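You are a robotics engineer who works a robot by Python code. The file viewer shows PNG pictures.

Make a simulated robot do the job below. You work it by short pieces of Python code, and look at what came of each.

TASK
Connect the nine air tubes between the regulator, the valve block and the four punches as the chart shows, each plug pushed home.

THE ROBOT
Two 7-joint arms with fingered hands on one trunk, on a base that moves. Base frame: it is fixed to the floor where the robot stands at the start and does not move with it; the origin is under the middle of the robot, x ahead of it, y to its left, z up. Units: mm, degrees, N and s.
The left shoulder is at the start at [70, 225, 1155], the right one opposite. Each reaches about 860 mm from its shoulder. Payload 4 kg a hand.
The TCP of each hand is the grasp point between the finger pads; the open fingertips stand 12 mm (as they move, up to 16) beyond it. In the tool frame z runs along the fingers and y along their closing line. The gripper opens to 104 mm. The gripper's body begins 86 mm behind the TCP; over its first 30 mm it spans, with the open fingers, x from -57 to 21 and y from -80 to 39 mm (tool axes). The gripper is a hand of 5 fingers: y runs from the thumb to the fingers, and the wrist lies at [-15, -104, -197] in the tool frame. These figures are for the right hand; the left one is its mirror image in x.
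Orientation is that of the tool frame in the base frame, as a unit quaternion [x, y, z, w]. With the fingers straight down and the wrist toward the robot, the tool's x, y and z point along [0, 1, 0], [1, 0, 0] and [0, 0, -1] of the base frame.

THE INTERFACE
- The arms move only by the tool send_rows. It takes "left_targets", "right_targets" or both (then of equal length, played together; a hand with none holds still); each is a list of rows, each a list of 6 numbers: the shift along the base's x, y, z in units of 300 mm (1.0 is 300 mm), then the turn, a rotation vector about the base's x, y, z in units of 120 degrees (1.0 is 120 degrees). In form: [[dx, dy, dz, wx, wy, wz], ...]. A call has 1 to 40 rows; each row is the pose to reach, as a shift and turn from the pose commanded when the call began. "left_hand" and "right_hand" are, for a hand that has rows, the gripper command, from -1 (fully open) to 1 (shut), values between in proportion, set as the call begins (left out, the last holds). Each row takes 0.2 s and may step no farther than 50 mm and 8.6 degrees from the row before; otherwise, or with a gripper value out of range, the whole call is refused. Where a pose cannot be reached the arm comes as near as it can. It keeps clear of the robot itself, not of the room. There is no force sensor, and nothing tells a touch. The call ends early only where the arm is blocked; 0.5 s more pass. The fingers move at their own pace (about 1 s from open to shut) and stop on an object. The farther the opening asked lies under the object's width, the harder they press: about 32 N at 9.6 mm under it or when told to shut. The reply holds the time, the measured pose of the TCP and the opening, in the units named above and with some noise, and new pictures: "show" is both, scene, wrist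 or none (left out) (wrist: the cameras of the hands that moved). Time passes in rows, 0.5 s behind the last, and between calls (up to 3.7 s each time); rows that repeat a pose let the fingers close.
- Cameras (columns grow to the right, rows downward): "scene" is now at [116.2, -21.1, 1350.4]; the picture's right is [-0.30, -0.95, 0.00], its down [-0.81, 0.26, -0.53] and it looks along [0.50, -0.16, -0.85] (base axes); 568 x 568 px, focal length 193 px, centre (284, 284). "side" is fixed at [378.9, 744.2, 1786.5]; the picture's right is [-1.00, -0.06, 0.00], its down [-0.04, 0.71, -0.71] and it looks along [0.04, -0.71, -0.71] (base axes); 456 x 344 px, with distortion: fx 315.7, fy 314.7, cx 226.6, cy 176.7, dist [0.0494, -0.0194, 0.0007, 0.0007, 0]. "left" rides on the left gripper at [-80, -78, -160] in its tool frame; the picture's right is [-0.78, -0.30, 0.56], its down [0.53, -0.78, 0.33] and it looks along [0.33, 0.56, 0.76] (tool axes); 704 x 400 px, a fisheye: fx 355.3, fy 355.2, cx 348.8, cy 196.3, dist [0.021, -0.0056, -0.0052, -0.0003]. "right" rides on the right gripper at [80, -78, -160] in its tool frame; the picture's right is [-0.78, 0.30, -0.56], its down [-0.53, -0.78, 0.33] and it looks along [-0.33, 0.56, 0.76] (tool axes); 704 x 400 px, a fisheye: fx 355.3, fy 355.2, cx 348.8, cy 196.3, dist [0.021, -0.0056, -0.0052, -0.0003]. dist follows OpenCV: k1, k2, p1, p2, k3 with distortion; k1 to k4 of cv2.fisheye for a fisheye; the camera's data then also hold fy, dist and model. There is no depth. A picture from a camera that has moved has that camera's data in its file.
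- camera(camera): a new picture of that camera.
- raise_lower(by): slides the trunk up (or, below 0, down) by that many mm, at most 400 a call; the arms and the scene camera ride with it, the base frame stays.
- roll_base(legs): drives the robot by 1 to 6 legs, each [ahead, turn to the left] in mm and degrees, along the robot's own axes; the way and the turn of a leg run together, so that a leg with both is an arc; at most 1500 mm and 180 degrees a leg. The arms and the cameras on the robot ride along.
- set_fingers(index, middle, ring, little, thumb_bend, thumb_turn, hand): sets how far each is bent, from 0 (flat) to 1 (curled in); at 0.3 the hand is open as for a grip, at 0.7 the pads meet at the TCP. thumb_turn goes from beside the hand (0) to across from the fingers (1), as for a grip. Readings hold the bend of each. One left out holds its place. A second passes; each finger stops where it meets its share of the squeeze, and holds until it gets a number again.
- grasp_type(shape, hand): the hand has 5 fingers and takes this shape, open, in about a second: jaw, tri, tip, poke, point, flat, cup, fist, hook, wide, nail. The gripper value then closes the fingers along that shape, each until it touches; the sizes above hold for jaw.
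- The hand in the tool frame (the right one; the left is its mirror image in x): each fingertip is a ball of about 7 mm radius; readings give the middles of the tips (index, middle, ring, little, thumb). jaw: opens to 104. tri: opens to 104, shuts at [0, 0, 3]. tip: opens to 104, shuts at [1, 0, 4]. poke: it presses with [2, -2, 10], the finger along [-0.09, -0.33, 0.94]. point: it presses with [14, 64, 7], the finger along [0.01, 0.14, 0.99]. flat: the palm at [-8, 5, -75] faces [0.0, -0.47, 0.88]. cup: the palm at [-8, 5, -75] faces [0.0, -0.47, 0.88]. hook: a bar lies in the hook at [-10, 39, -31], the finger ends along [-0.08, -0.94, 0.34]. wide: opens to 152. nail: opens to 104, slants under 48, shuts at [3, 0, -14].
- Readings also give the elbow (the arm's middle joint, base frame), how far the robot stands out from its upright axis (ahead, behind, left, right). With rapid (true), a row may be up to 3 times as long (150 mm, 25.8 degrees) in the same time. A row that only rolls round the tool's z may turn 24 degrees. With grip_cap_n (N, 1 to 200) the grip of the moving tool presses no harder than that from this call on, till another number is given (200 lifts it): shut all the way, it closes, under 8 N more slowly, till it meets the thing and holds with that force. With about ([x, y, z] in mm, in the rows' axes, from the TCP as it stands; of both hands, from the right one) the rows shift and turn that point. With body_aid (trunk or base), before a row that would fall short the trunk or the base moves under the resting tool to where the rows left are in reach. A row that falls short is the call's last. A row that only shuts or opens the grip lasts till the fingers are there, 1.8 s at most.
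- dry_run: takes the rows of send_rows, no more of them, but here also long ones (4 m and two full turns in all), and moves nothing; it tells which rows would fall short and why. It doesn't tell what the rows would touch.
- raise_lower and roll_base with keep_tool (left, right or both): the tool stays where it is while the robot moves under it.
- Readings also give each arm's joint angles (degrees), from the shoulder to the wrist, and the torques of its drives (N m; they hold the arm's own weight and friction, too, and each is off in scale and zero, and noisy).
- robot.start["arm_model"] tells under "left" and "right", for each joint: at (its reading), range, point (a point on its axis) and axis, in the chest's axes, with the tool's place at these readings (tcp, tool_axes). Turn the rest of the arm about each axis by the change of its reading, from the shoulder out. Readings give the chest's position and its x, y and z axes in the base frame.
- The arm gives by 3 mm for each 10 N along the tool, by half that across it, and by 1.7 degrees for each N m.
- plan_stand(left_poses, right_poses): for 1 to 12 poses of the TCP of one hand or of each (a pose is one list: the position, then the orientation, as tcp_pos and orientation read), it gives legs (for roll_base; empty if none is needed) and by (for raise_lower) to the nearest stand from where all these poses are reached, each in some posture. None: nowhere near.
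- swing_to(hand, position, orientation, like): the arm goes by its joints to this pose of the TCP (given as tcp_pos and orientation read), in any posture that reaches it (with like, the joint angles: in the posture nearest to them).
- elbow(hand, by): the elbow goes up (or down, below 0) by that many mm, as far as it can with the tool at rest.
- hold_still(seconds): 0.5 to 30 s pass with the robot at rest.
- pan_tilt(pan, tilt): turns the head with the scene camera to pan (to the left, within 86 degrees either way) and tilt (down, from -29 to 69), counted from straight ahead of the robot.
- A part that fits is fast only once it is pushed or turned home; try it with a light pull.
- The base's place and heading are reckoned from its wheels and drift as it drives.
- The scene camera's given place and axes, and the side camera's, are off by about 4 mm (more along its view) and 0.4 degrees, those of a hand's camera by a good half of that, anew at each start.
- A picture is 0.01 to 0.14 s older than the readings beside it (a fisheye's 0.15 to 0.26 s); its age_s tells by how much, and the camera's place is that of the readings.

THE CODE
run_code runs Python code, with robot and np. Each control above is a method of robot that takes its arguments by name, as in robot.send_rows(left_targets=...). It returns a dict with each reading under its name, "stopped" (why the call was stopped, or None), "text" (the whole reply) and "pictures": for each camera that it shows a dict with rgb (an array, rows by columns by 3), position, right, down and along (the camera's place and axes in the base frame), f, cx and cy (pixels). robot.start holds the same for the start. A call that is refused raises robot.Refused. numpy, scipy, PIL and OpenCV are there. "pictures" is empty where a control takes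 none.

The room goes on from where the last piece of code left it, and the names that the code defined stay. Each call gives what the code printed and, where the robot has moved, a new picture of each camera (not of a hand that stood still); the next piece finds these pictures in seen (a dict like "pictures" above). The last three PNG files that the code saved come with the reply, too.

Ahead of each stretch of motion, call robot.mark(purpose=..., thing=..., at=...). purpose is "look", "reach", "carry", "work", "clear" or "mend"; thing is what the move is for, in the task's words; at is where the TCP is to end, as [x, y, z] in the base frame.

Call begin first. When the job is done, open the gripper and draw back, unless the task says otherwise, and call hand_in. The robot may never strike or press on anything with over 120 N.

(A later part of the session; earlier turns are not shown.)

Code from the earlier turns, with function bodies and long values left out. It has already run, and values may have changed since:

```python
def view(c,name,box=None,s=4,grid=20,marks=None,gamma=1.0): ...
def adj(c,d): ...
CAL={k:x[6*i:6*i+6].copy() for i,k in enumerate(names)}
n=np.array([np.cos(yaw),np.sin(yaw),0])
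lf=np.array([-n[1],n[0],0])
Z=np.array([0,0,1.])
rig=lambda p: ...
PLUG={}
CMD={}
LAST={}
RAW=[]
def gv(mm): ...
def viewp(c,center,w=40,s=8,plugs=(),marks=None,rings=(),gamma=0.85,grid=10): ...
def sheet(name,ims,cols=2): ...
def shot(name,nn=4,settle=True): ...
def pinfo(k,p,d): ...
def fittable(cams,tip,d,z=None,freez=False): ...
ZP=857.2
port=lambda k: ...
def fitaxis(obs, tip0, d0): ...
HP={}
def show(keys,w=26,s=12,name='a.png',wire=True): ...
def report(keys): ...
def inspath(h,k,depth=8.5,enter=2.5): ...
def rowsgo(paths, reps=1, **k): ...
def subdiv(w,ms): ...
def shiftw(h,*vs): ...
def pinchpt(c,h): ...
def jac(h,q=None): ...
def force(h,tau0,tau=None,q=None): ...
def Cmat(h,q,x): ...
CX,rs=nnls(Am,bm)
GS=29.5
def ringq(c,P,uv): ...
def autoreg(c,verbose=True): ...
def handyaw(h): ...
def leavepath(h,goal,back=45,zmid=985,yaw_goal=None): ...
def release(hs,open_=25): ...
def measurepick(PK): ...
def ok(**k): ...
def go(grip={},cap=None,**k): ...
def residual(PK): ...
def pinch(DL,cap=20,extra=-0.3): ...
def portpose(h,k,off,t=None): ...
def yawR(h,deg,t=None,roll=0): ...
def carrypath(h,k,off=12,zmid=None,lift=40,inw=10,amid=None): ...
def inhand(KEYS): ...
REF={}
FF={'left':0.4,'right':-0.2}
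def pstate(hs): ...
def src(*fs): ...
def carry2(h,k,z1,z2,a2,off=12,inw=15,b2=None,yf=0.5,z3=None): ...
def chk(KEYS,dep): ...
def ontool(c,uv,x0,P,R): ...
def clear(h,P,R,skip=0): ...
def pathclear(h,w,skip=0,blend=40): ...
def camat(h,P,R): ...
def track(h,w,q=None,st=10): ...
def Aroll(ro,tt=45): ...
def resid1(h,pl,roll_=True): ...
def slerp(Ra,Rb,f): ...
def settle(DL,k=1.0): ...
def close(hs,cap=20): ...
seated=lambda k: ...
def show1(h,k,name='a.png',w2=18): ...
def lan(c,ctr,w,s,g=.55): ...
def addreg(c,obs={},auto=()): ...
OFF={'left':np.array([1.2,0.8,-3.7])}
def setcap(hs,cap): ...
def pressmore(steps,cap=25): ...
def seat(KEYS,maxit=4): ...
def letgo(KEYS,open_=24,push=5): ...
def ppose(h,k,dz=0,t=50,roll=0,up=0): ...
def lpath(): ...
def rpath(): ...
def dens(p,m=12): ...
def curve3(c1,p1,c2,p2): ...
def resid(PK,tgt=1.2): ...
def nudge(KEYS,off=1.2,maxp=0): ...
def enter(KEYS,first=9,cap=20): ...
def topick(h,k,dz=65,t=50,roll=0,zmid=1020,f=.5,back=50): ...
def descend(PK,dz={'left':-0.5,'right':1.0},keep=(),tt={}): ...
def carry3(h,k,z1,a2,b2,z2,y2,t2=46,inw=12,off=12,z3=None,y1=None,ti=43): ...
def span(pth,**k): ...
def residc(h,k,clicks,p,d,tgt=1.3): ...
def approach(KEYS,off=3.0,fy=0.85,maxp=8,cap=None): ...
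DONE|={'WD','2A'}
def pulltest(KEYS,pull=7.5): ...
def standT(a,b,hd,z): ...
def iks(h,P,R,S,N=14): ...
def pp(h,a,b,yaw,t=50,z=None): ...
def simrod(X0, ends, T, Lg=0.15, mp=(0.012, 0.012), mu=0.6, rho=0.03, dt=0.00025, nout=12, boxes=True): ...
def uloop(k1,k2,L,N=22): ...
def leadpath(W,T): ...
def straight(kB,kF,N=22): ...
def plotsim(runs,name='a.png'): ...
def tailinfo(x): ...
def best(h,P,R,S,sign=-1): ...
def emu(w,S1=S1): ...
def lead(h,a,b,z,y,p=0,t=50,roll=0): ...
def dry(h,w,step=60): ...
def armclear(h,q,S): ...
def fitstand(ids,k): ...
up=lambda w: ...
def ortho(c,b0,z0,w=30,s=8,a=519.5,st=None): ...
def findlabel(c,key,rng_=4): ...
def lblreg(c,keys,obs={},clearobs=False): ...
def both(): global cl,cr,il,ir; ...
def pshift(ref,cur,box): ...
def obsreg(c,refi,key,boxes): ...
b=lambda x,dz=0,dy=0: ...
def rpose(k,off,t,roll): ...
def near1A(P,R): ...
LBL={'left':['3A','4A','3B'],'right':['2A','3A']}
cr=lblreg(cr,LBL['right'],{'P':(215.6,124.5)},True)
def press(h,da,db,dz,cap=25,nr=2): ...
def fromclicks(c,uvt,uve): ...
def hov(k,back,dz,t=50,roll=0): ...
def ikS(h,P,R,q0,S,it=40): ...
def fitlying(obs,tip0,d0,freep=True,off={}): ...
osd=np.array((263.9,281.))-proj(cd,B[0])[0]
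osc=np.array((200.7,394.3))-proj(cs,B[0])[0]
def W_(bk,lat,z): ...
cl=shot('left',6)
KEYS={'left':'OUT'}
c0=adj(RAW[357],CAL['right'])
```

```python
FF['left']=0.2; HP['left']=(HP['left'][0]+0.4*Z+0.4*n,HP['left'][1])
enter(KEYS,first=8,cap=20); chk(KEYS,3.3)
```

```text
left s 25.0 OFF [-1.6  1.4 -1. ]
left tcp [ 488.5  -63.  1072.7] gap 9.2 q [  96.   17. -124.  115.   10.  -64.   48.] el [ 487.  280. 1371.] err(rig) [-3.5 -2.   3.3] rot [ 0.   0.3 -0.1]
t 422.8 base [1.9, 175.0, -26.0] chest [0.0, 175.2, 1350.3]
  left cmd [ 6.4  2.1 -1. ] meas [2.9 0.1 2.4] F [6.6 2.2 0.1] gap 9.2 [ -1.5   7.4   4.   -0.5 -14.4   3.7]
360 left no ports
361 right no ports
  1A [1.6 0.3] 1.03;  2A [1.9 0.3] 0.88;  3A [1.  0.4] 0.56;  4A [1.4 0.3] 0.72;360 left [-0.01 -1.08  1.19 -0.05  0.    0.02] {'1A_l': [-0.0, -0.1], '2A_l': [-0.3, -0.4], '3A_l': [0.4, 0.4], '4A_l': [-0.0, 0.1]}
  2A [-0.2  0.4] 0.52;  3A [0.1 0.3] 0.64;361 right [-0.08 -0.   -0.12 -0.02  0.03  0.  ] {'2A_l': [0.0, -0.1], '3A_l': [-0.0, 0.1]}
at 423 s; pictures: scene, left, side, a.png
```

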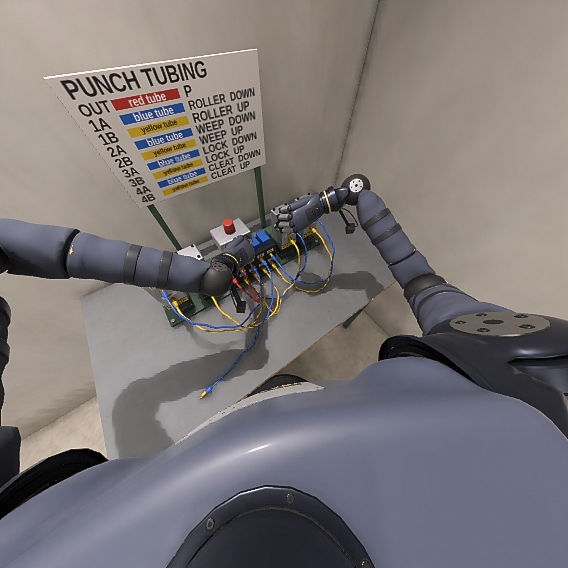

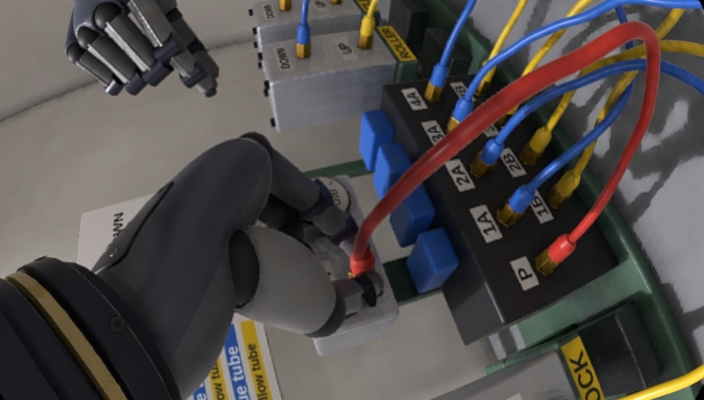

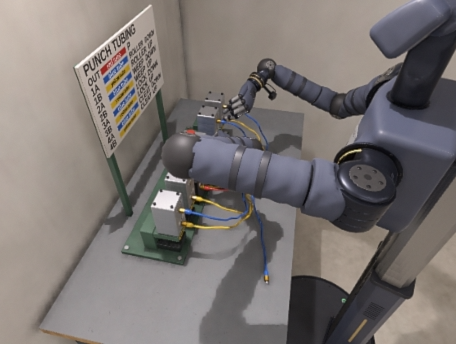

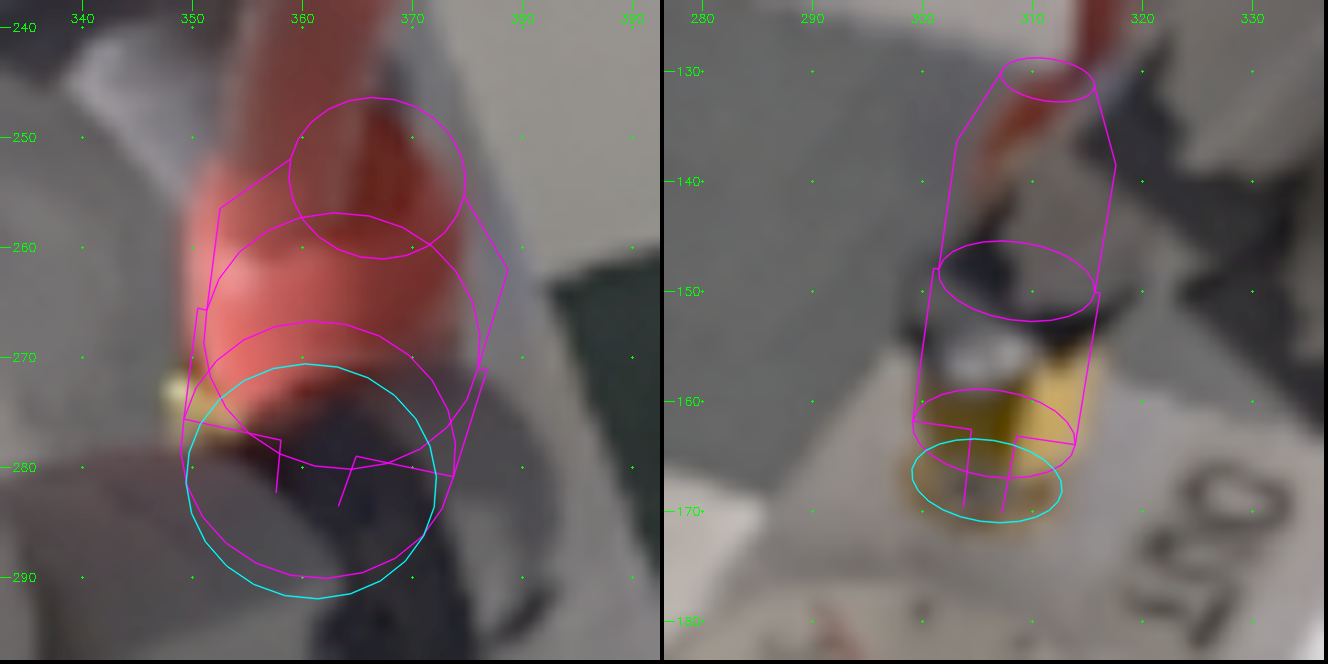

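```python
P,R=CMD['left']; rowsgo({'left':[(P+1.5*n+0.4*lf-1.8*Z,R),(P+4.5*n+0.9*lf-2.3*Z,R),(P+7*n+1.3*lf-2.3*Z,R)]},grip_cap_n=25); pstate(KEYS); chk(KEYS,6)
```

```text
left tcp [ 492.1  -61.1 1069.1] gap 9.9 q [  95.   18. -124.  114.    9.  -64.   48.] el [ 483.  285. 1370.] err(rig) [-7.2 -0.9  2. ] rot [-0.   0.3  0.1]
t 423.9 base [1.9, 175.0, -25.9] chest [-0.1, 178.1, 1349.4]
  left cmd [13.4  3.4 -3.3] meas [ 6.2  2.5 -1.2] F [12.2 -2.5  1.2] gap 9.9 [ -6.9   7.3   3.8  -2.  -13.4   2. ]
362 left no ports
363 right no ports
  1A [0.2 0.3] 1.01;  2A [0.8 0.3] 0.52;  3A [0.6 0.4] 0.82;  4A [0.6 0.3] 0.73;362 left [-0.03 -0.23 -0.19 -0.03 -0.01  0.01] {'1A_l': [0.1, 0.2], '2A_l': [-0.2, -0.3], '3A_l': [0.0, -0.0], '4A_l': [0.0, 0.1]}
  2A [ 1.  -0.1] 0.52;  3A [0.5 0.1] 0.62;363 right [-0.2   0.08  0.03  0.05  0.05  0.01] {'2A_l': [-0.1, 0.2], '3A_l': [0.0, -0.1]}
at 425 s; pictures: scene, left, side, a.png
```

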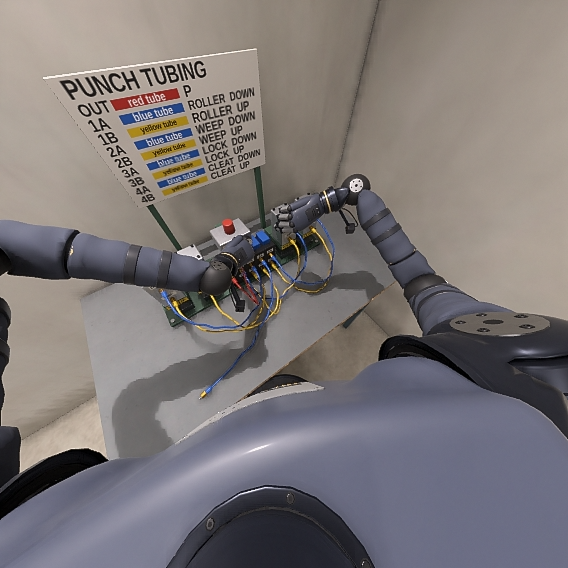

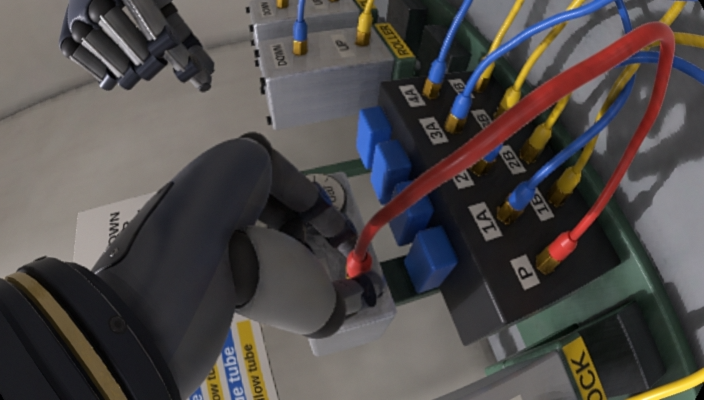

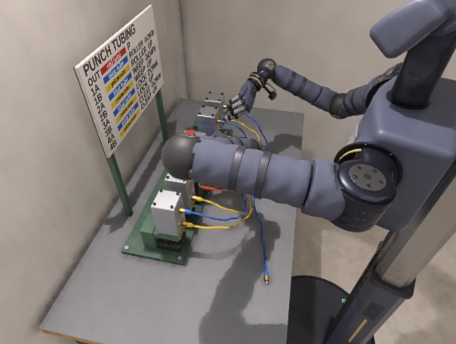

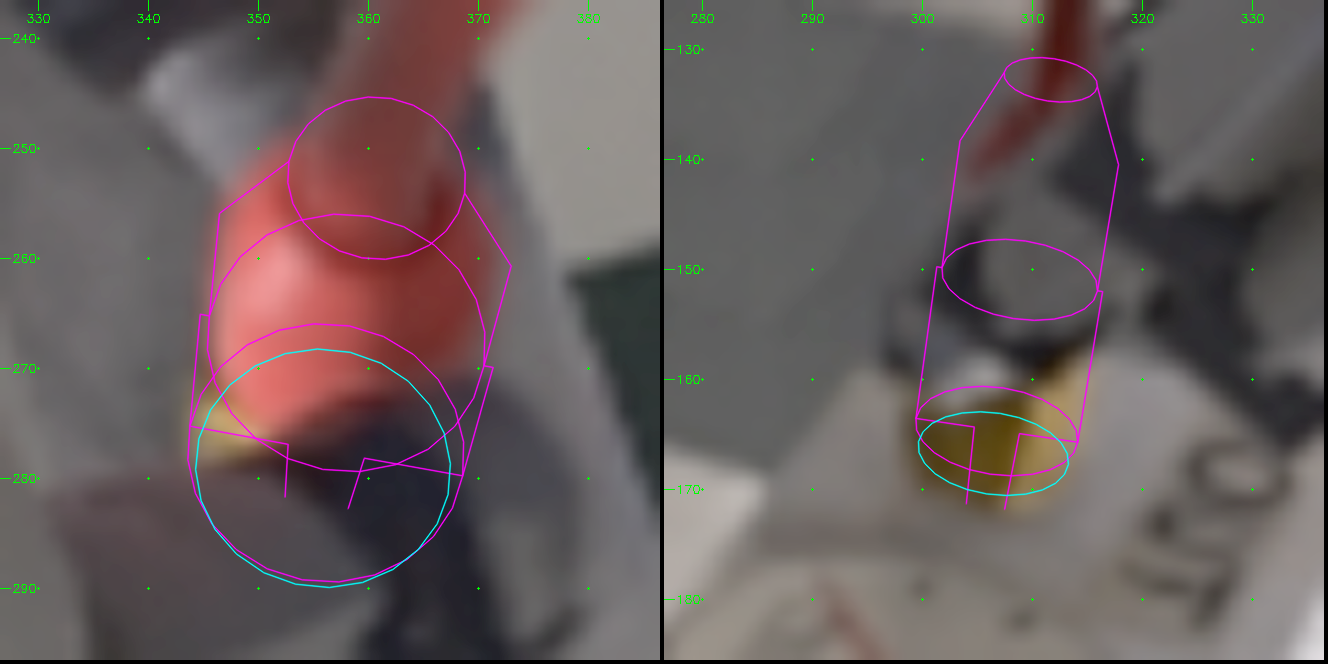

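```python
cr_a=cr; press('left',4,0,0.4); chk(KEYS,8.5)
sheet('b.png',[lan(cr_a,port('OUT')-8*n,24,14,.7),lan(cr,port('OUT')-8*n,24,14,.7)],2)
```

```text
left tcp [ 494.9  -63.8 1069.4] gap 8.2 q [  95.   18. -124.  114.    9.  -62.   48.] el [ 489.  284. 1368.] err(rig) [-8.  -3.2  1.9] rot [ 0.1  0.5 -0.3]
t 426.2 base [1.9, 175.0, -26.0] chest [-0.5, 176.6, 1349.3]
  left cmd [17.4  3.4 -2.9] meas [ 9.3  0.2 -0.9] F [12.3  2.   2.3] gap 8.2 [ -2.1   8.    3.6  -1.5 -13.8   3.2]
364 left no ports
365 right no ports
  1A [2.2 0.5] 1.08;  2A [2.6 0.5] 0.5;  3A [2.4 0.7] 0.84;  4A [2.4 0.8] 0.74;364 left [-0.22 -1.5   0.8  -0.1   0.01 -0.02] {'1A_l': [-0.0, -0.0], '2A_l': [-0.3, -0.3], '3A_l': [0.1, -0.0], '4A_l': [0.2, 0.2]}
  2A [ 1.3 -0.7] 0.55;  3A [ 1.  -0.6] 0.64;365 right [-0.08  0.3  -0.02  0.07  0.02  0.03] {'2A_l': [0.0, 0.0], '3A_l': [-0.0, -0.0]}
at 426 s; pictures: scene, side, a.png, b.png
```

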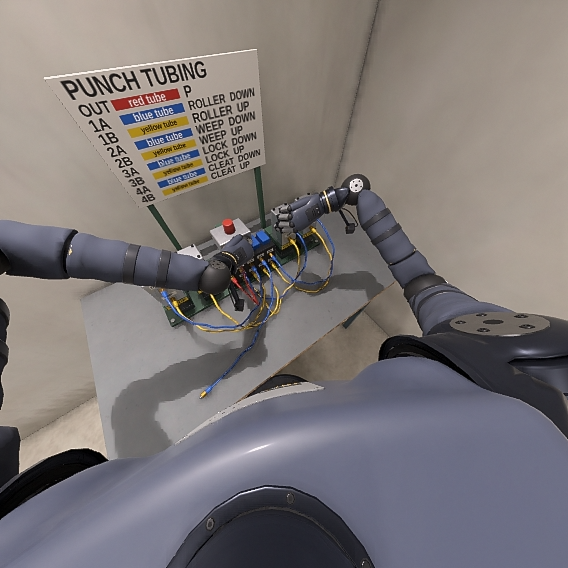

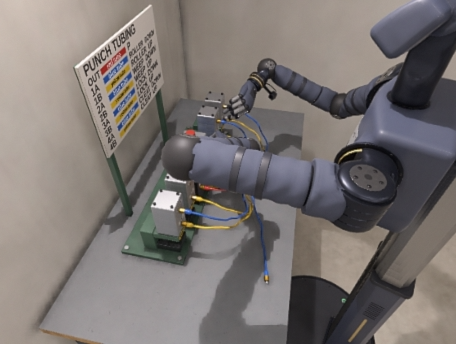

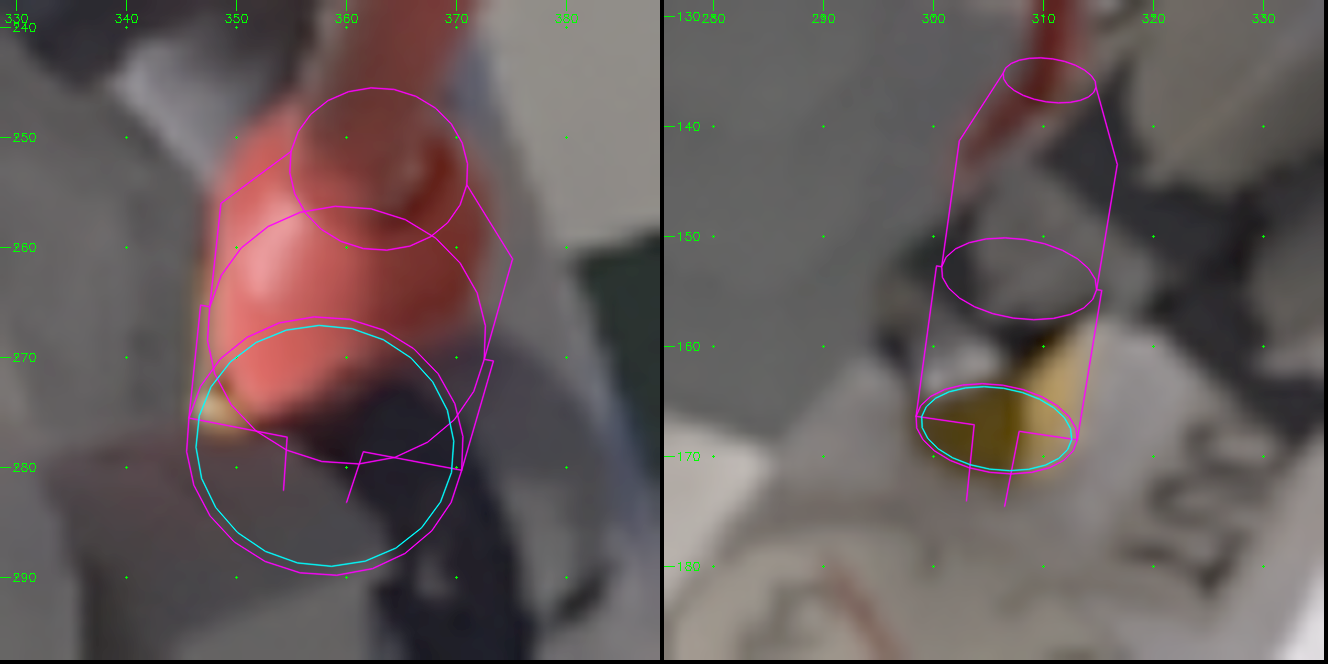

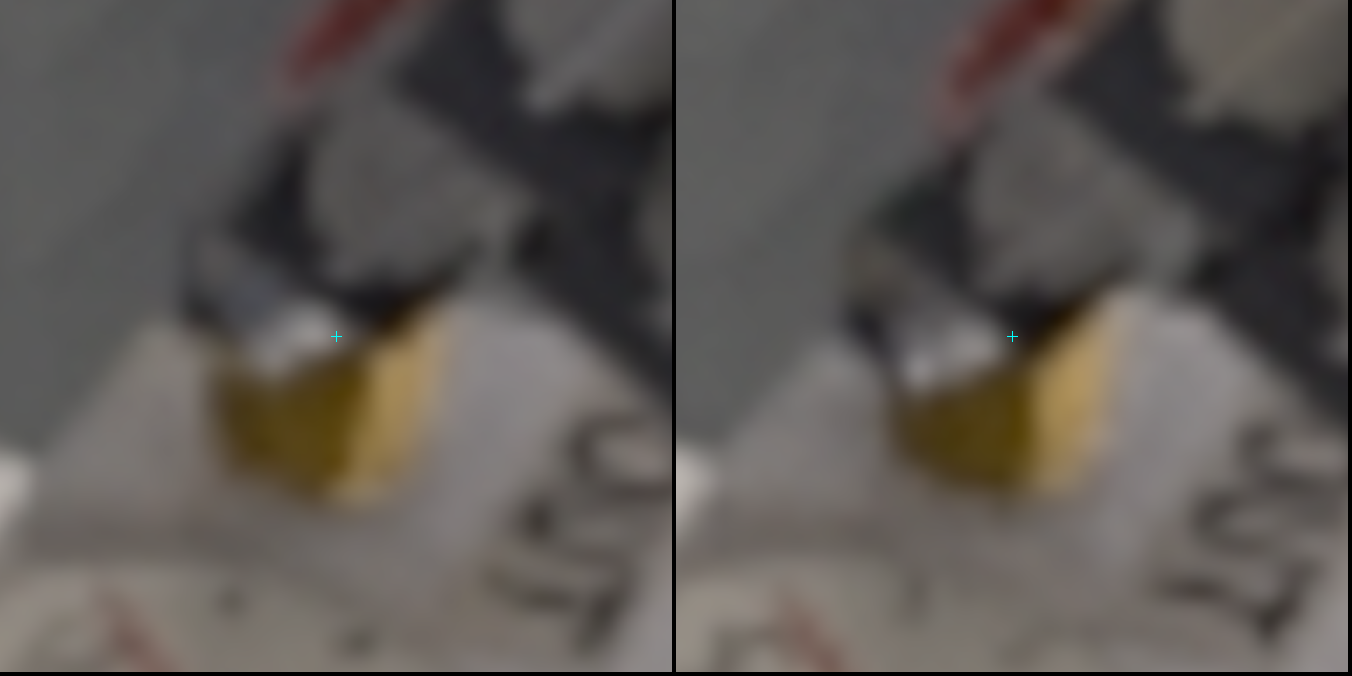

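```python
DONE.add('OUT'); OFF['left']=np.array([0,1.5,-1.8]); cr_a=cr; pulltest(KEYS,7.5); chk(KEYS,8.5)
sheet('b.png',[lan(cr_a,port('OUT')-8*n,24,14,.7),lan(cr,port('OUT')-8*n,24,14,.7)],2)
```

```text
left tcp [ 493.1  -63.2 1069.7] gap 8.6 q [  95.   17. -124.  115.    9.  -65.   48.] el [ 487.  280. 1362.] err(rig) [ 5.6 -0.6  1.2] rot [-0.2 -0.2  0.4]
t 427.7 base [2.1, 174.9, -25.9] chest [2.2, 175.5, 1349.8]
  left cmd [ 1.8  1.2 -1.8] meas [ 7.5  0.6 -0.6] F [-6.3  0.   1.8] gap 8.6 [ -2.1   8.    3.6  -0.1 -13.8   3.3]
366 left no ports
367 right no ports
  1A [0.4 2.4] 1.09;  2A [0.9 2.5] 0.51;  3A [1.  2.7] 0.85;  4A [1.  2.8] 0.75;366 left [ 0.77 -0.64 -0.13 -0.09 -0.23 -0.02] {'1A_l': [0.1, 0.1], '2A_l': [-0.2, -0.2], '3A_l': [0.0, -0.1], '4A_l': [0.1, 0.1]}
  2A [0.2 1.8] 0.55;  3A [0.  1.9] 0.65;367 right [-0.55 -0.24 -0.19 -0.03  0.16 -0.02] {'2A_l': [-0.1, 0.1], '3A_l': [-0.0, -0.1]}
at 428 s; pictures: scene, right, side, a.png, b.png
```

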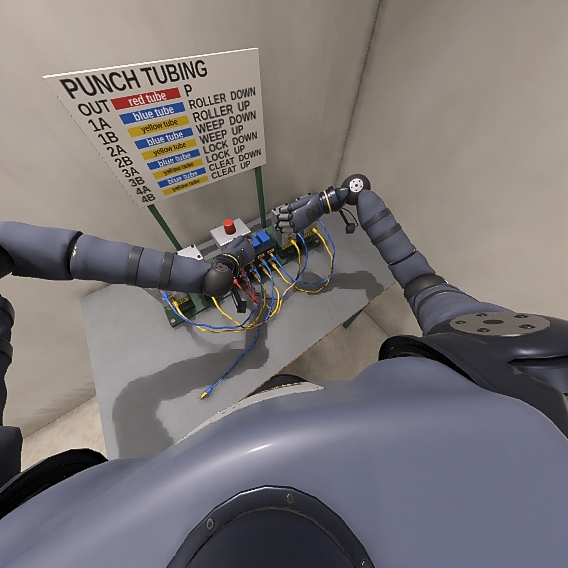

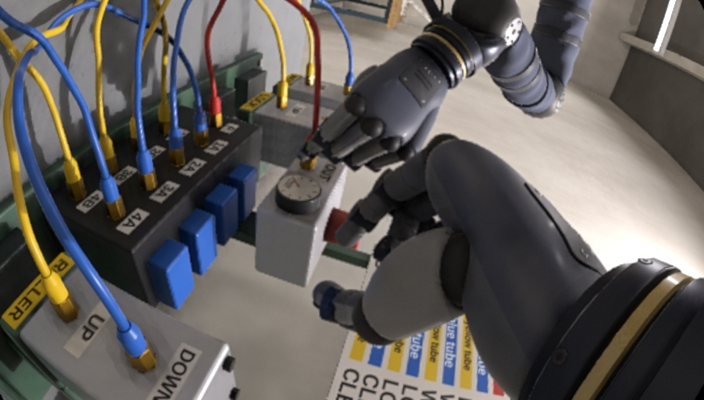

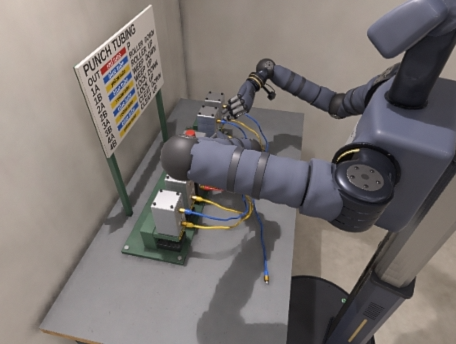

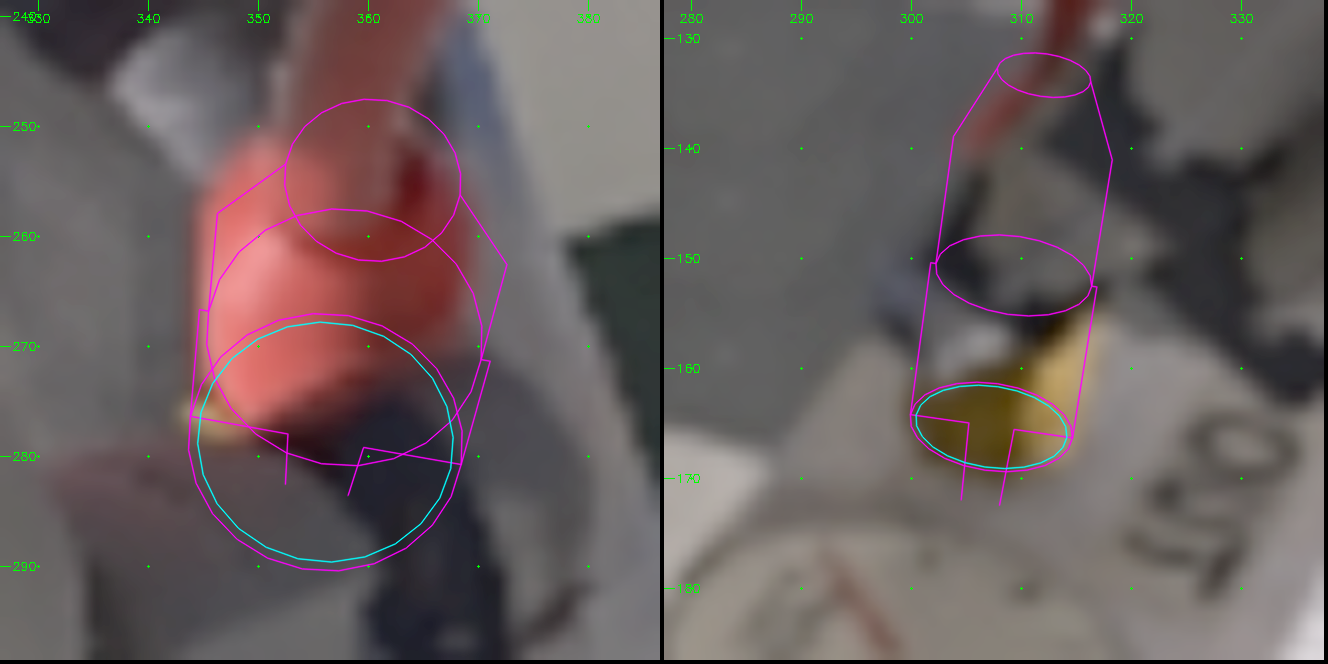

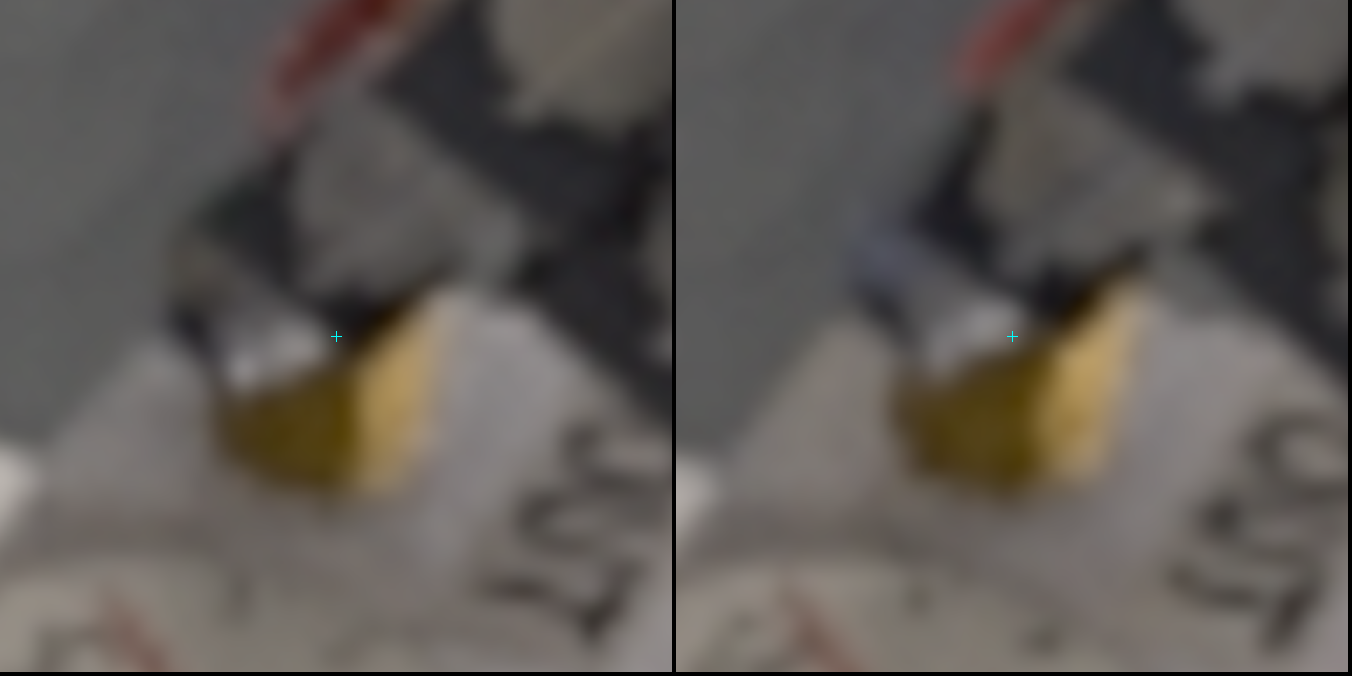

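```python
cs=shot('scene',6); cd=shot('side',6); m=PLUG['bt'][0]-20*PLUG['bt'][1]
sheet('a.png',[viewp(cs,m,20,16,[],gamma=.8),viewp(cd,m,20,16,[],gamma=.8)],2)
view(cs,'b.png',(160,220,360,420),6)
```

```text
at 428 s; pictures: a.png, b.png
```

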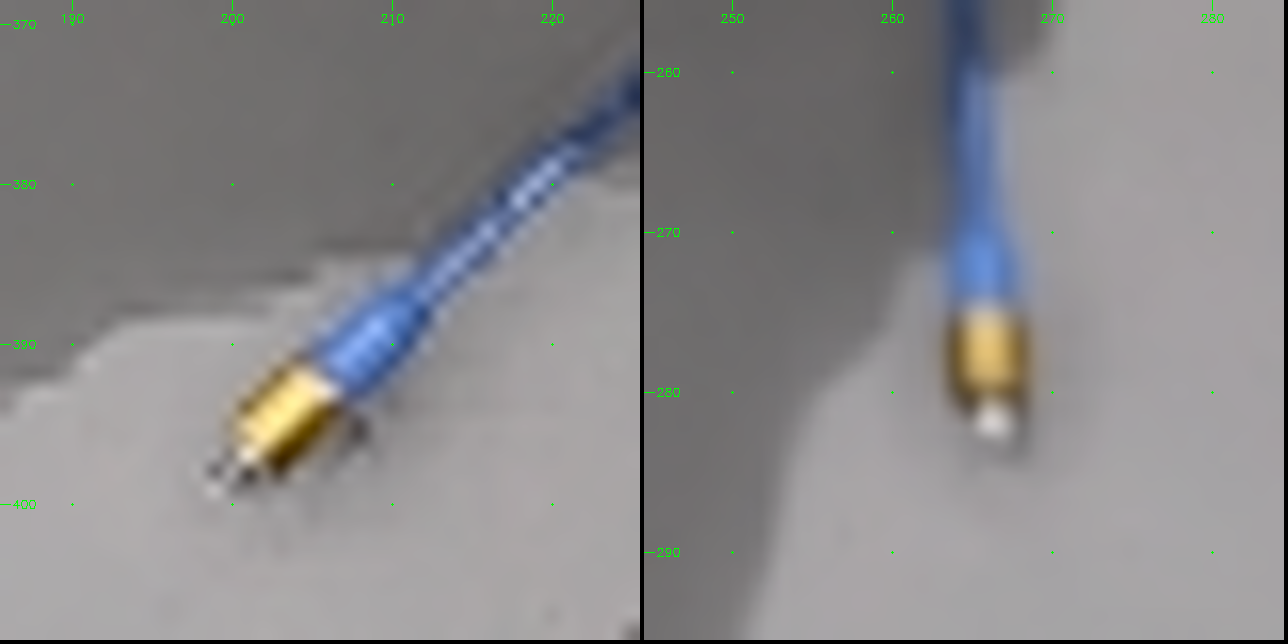

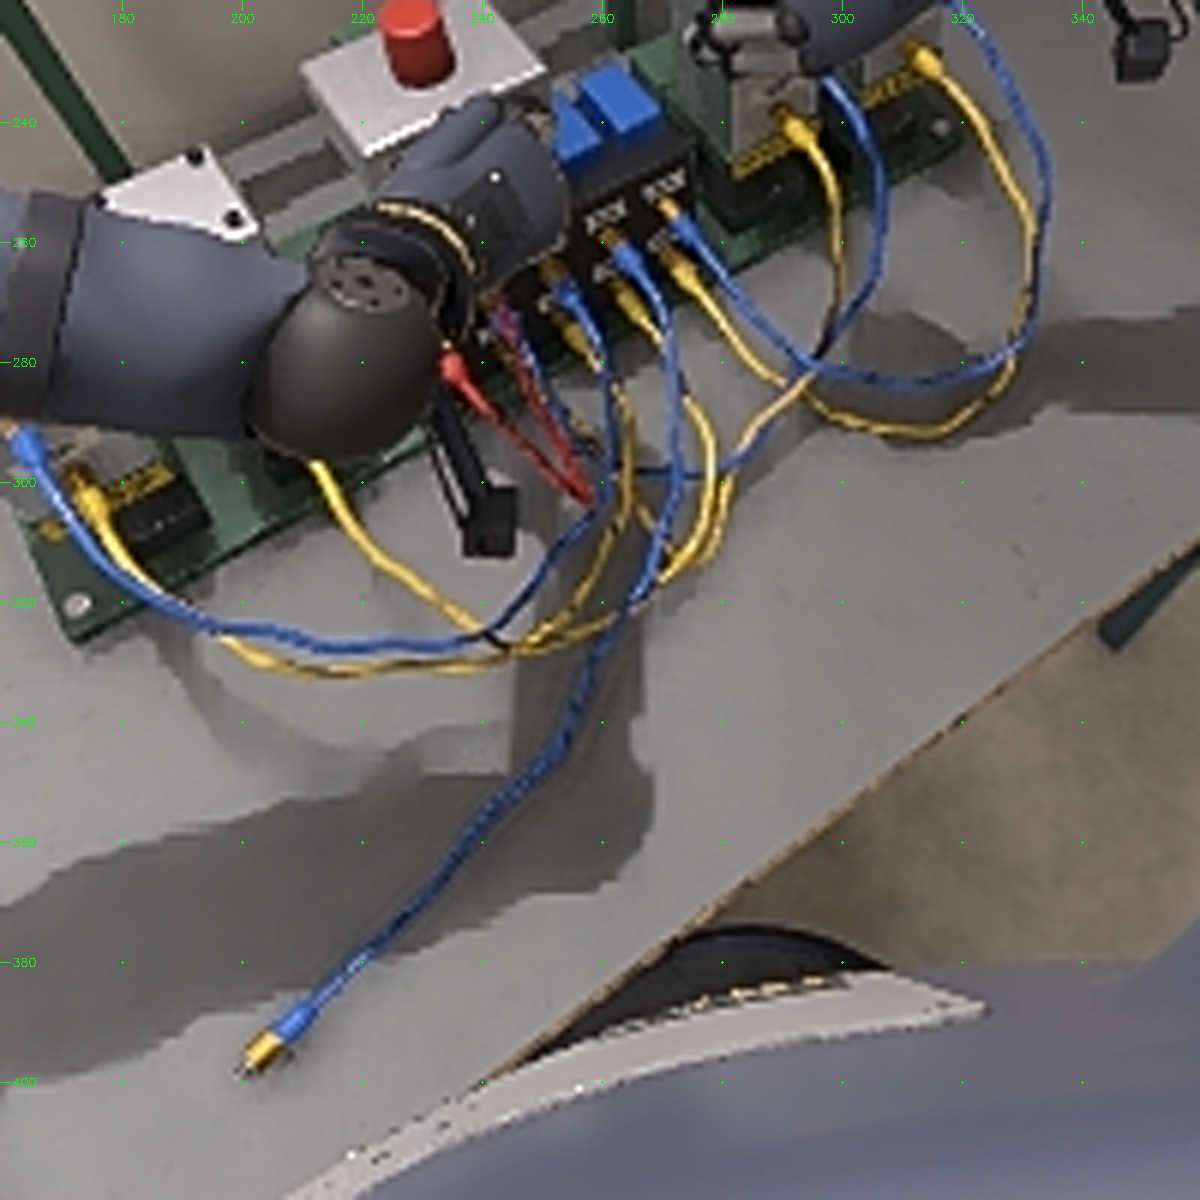

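```python
B=fitlying([(cs,0,(199,399),.6),(cs,24.7,(205.6,392.4),.5),(cs,45,(211.5,387.3),.7),(cd,0,(266.2,282.3),.6),(cd,45,(265.4,269),.9)],*PLUG['bt'],freep=False,off={'side':osd,'scene':osc}); pinfo('bt',*B); PLUG['bt']=B
h='left'; save=CMD[h]; R=save[1]; r0=REF[h]; Pn=r0+7.5*n+1.2*lf-1.6*Z; CMD[h]=(Pn,R)
for t_,ro in ((50,0),(54,0),(50,10),(50,-10)):
    w=[(Pn-16*n+16*Z,R),lead(h,415,50,1108,12,0,50,0),lead(h,325,120,1055,45,0,50,0),lead(h,258,215,975,85,0,t_,ro),hov('bt',15,48,t_,ro)]
    w2=w+[hov('bt',0,20,t_,ro),hov('bt',0,.6,t_,ro)]
    print(t_,ro,ok(step=36,left=w),dry(h,w2)); tr=track(h,w2); print(tr[::10].round()); print(tr[-1].round(),tr[:,-2].max().round(1))
CMD[h]=save
```

```text
res [ 0.4 -0.6  1.1 -0.5  0.3 -0.5  0.1  2.4  0.1  1.4]
bt [229.9 322.2 857.2] yaw 99.2 pitch 0.0
50 0 (False, "left hand would fall short: row 12, 13, 14 (row 12: the arm would meet the robot's body; short by 22.0 mm and 6.0 degrees; another posture of the arm reaches the last pose; with body_aid the robot looks for a place from which the rows are in reach)") left hand would fall short: row 15, 16, 17, 18, 19, 20, 21, 22, 23, 24, 25, 26 (row 15: the arm would meet the robot's body; short by 19.0 mm and 5.0 degrees; another posture of the arm reaches the last pose; with body_aid the robot looks for a place from whic
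[[  88.   21. -116.  114.    8.  -65.   39.    0.   30.]
 [  61.   22.  -88.  129.    3.  -95.   18.    0.   15.]
 [  17.    6.  -66.  131.  -38. -104.  -11.    0.   11.]
 [ -14.   -8.  -56.  126.  -71.  -89.  -14.    0.   15.]
 [ -21.  -10.  -53.  121.  -83.  -93.    1.    0.   13.]
 [ -26.  -12.  -47.  116.  -88.  -98.   16.    0.   11.]
 [ -30.  -10.  -35.  111.  -83.  -98.   32.    0.   13.]]
[-30.  -8. -33. 106. -80. -96.  38.   0.  15.] 0.0
54 0 (True, 'every row is in reach') left hand would fall short: row 15, 16, 17, 18 (row 15: the arm would meet the robot's body; short by 19.0 mm and 5.0 degrees; another posture of the arm reaches the last pose; with body_aid the robot looks for a place from which the rows are in reach)
[[  88.   21. -116.  114.    8.  -65.   39.    0.   30.]
 [  61.   22.  -88.  129.    3.  -95.   18.    0.   15.]
 [  17.    6.  -66.  131.  -38. -104.  -11.    0.   11.]
 [ -14.   -8.  -56.  126.  -71.  -89.  -14.    0.   15.]
 [ -21.  -11.  -53.  120.  -84.  -93.    1.    0.   12.]
 [ -26.  -13.  -47.  113.  -91.  -99.   15.    0.   10.]
 [ -29.  -11.  -35.  107.  -86.  -99.   31.    0.   12.]]
[-29.  -9. -32. 101. -82. -97.  38.   0.  14.] 0.0
50 10 (True, 'every row is in reach') every row is in reach
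[[  88.   21. -116.  114.    8.  -65.   39.    0.   30.]
 [  61.   22.  -88.  129.    3.  -95.   18.    0.   15.]
 [  17.    6.  -66.  131.  -38. -104.  -11.    0.   11.]
 [ -14.   -9.  -56.  126.  -70.  -89.  -15.    0.   14.]
 [ -20.  -13.  -52.  122.  -80.  -95.   -5.    0.   10.]
 [ -24.  -15.  -44.  117.  -83. -101.    5.    0.    8.]
 [ -28.  -12.  -33.  113.  -77. -100.   21.    0.   11.]]
[-28.  -9. -30. 108. -73. -97.  28.   0.  14.] 0.0
50 -10 (False, "left hand would fall short: row 10, 11, 12, 13, 14, 15, 16, 17, 18, 19 (row 10: the arm would meet the robot's body; short by 5.0 mm and 2.0 degrees; another posture of the arm reaches the last pose; with body_aid the robot looks for a place from which the rows are in reach)") left hand would fall short: row 13, 14, 15, 16, 17, 18, 19, 20, 21, 22, 23, 24, 25, 26 (row 13: the arm would meet the robot's body; short by 10.0 mm and 3.0 degrees; another posture of the arm reaches the last pose; with body_aid the robot looks for a place f
[[  88.   21. -116.  114.    8.  -65.   39.    0.   30.]
 [  61.   22.  -88.  129.    3.  -95.   18.    0.   15.]
 [  17.    6.  -66.  131.  -38. -104.  -11.    0.   11.]
 [ -14.   -8.  -57.  126.  -71.  -88.  -13.    0.   15.]
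 [ -22.   -8.  -55.  120.  -86.  -91.    6.    0.   15.]
 [ -28.   -9.  -49.  114.  -94.  -96.   25.    0.   14.]
 [ -31.   -9.  -38.  108.  -91.  -98.   42.    0.   14.]]
[-31.  -7. -35. 101. -87. -96.  50.   0.  16.] 0.0
at 428 s; pictures: scene, side
```

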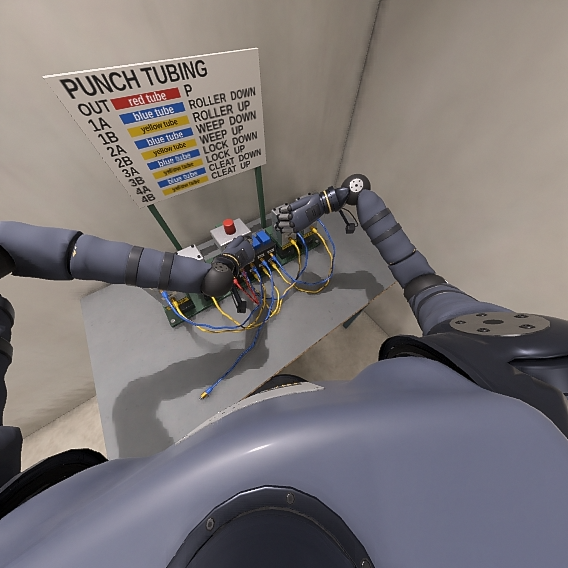

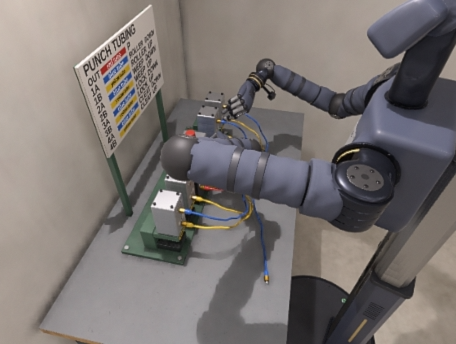

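```python
h='left'; save=CMD[h]; R=save[1]
endL=(517.4-20-GS,135.3,1050.5,0,0)
for t_,ro in ((50,0),(54,0),(50,6),(54,6)):
  for mid in ([(420,45,1105,12,0),(345,110,1050,45,0),(285,205,970,82,-4)],[(420,45,1105,12,0),(345,130,1045,45,0),(280,230,950,82,0)]):
    w=[(save[0]-10*n+16*Z,R)]+[lead(h,*x,50,0) for x in mid]+[hov('bt',10,45,t_,ro)]
    w2=w+[hov('bt',0,20,t_,ro),hov('bt',0,.6,t_,ro)]
    w3=w2+[lead(h,238,288,892,97,0,t_,ro),lead(h,270,225,960,80,0,t_,ro),lead(h,345,150,1035,42,4,50,0),lead(h,425,135,1052,10,4,50,0),lead(h,*endL,50,0)]
    print(t_,ro,mid[2],'\n  ',ok(step=36,left=w)[1][:130],'\n  ',dry(h,w2)[:130],'\n  ',dry(h,w3)[:130])
```

```text
50 0 (285, 205, 970, 82, -4) 
   every row is in reach 
   every row is in reach 
   every row is in reach
50 0 (280, 230, 950, 82, 0) 
   every row is in reach 
   every row is in reach 
   every row is in reach
54 0 (285, 205, 970, 82, -4) 
   every row is in reach 
   every row is in reach 
   every row is in reach
54 0 (280, 230, 950, 82, 0) 
   every row is in reach 
   every row is in reach 
   every row is in reach
50 6 (285, 205, 970, 82, -4) 
   every row is in reach 
   every row is in reach 
   every row is in reach
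50 6 (280, 230, 950, 82, 0) 
   every row is in reach 
   every row is in reach 
   every row is in reach
54 6 (285, 205, 970, 82, -4) 
   every row is in reach 
   every row is in reach 
   every row is in reach
54 6 (280, 230, 950, 82, 0) 
   every row is in reach 
   every row is in reach 
   every row is in reach
at 428 s; pictures: scene, side
```

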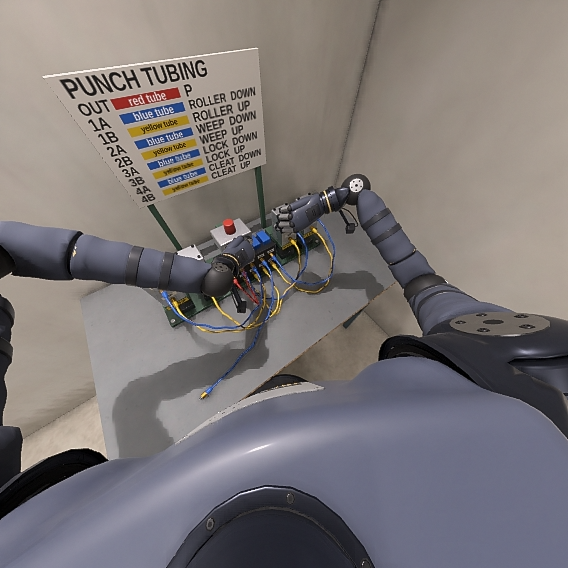

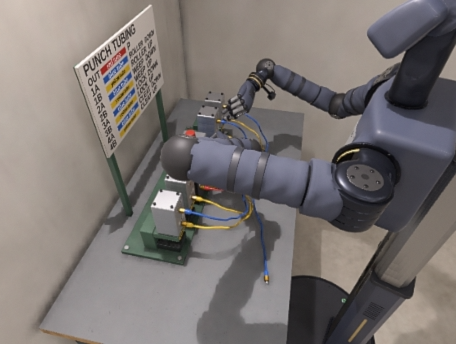

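```python
h='left'; R=CMD[h][1]; r0=REF[h]; Pn=r0+8.5*n+1.2*lf-1.8*Z
robot.mark(purpose='clear',thing='red tube plug in OUT',at=(Pn-30*n+25*Z).round().tolist())
rowsgo({h:[(r0+12*n+1.8*lf-2*Z,R),(Pn,R)]})
rowsgo({h:[(Pn,R)]},left_hand=gv(22))
robot.mark(purpose='reach',thing='loose plug of the blue tube from 3A',at=hov('bt',0,0,52)[0].round().tolist())
w=[(Pn-18*n+20*Z,R)]+[lead(h,*x,50,0) for x in [(420,45,1108,12,0),(345,115,1050,45,0),(283,215,962,82,-2)]]+[hov('bt',10,45,52)]
go(step=36,blend=30,left=w)
cl=shot('left',6); cs=shot('scene',6); cd=shot('side',6); cr=shot('right',6); cr=lblreg(cr,LBL['right'])
m=PLUG['bt'][0]-25*PLUG['bt'][1]
sheet('a.png',[viewp(cl,m,35,9,[],gamma=.7),viewp(cl,m,35,9,[PLUG['bt']],gamma=.7),viewp(cs,m,21,15,[PLUG['bt']],gamma=.8),viewp(cr,port('OUT')-15*n,35,9,[seated('OUT')],gamma=.7)],2)
```

```text
left tcp [ 493.8  -63.7 1070.9] gap 7.9 q [  95.   17. -125.  114.    9.  -64.   48.] el [ 486.  282. 1371.] err(rig) [-0.3 -1.   2.4] rot [-0.   0.2  0.1]
t 428.6 base [1.9, 175.0, -26.0] chest [2.7, 174.3, 1351.6]
left tcp [ 495.   -63.5 1070.9] gap 21.5 q [  95.   17. -125.  114.    9.  -64.   48.] el [ 486.  283. 1369.] err(rig) [ 0.9 -0.6  2.4] rot [-0.2 -0.   0.3]
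t 430.1 base [2.0, 175.0, -26.0] chest [2.5, 174.5, 1351.7]
left tcp [279.4 240.7 905.8] gap 21.5 q [  66.   -2. -138.  109.   72. -115.  141.] el [ 419.  197. 1206.] err(rig) [ 2.2 -0.3  1.6] rot [ 0.3 -0.2  0. ]
t 434.4 base [2.0, 175.0, -26.0] chest [2.4, 175.4, 1352.3]
  2A [ 2.8 -1. ] 0.52;  3A [ 2.7 -0.8] 0.63;Traceback (most recent call last):
  File "code310", line 8, in <module>
    cl=shot('left',6); cs=shot('scene',6); cd=shot('side',6); cr=shot('right',6); cr=lblreg(cr,LBL['right'])
                                                                                     ~~~~~~^^^^^^^^^^^^^^^^^
  File "code240", line 7, in lblreg
    return addreg(c,ob) if ob or OBS.get(c['idx']) else c
           ~~~~~~^^^^^^
  File "code144", line 7, in addreg
    for k,v in obs.items(): OBS[i][k]=np.array(v,float)
                            ~~~^^^
KeyError: 373
at 434 s; pictures: scene, left, side
```

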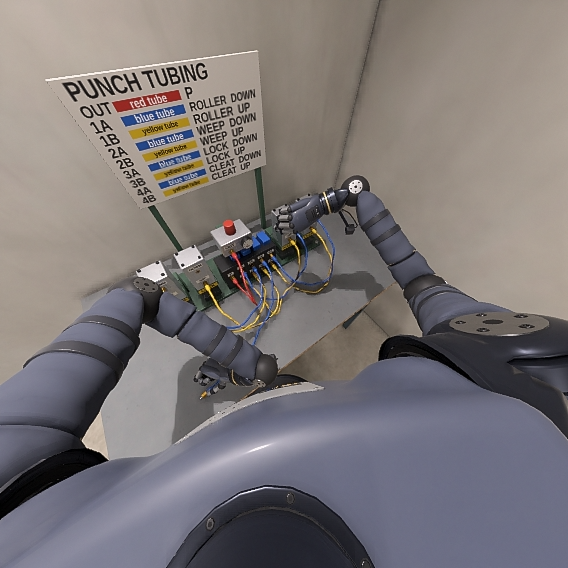

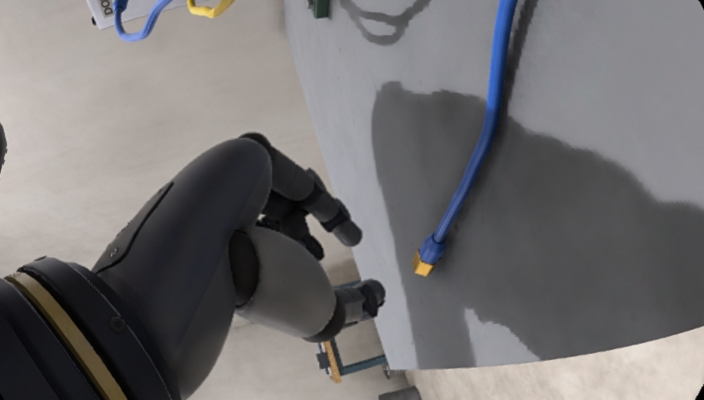

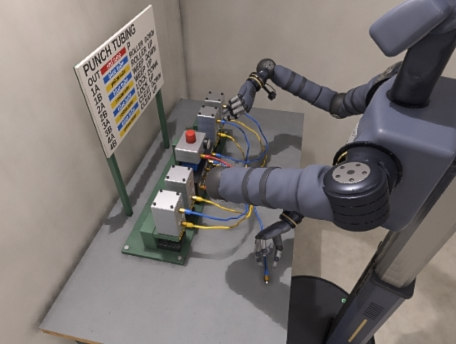

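```python
cr=lblreg(cr,LBL['right'],{},True)
m=PLUG['bt'][0]-25*PLUG['bt'][1]
p,d,fv,ro=fittable([cl],*PLUG['bt'],ZP); print(rig(p-PLUG['bt'][0]).round(1),fv); pinfo('fit',p,d)
sheet('a.png',[viewp(cl,m,35,9,[],gamma=.7),viewp(cl,m,35,9,[(p,d)],gamma=.7),viewp(cs,m,21,15,[(p,d)],gamma=.8),viewp(cr,port('OUT')-15*n,35,9,[seated('OUT')],gamma=.7)],2)
```

```text
2A [ 2.8 -1. ] 0.52;  3A [ 2.7 -0.8] 0.63;373 right [-0.31  0.75 -0.31  0.14  0.07  0.06] {'2A_l': [0.2, -0.0], '3A_l': [-0.2, 0.1]}
[1.1 0.2 0. ] 42.52434158325195
fit [231.  322.5 857.2] yaw 97.3 pitch 0.0
at 434 s; pictures: a.png
```

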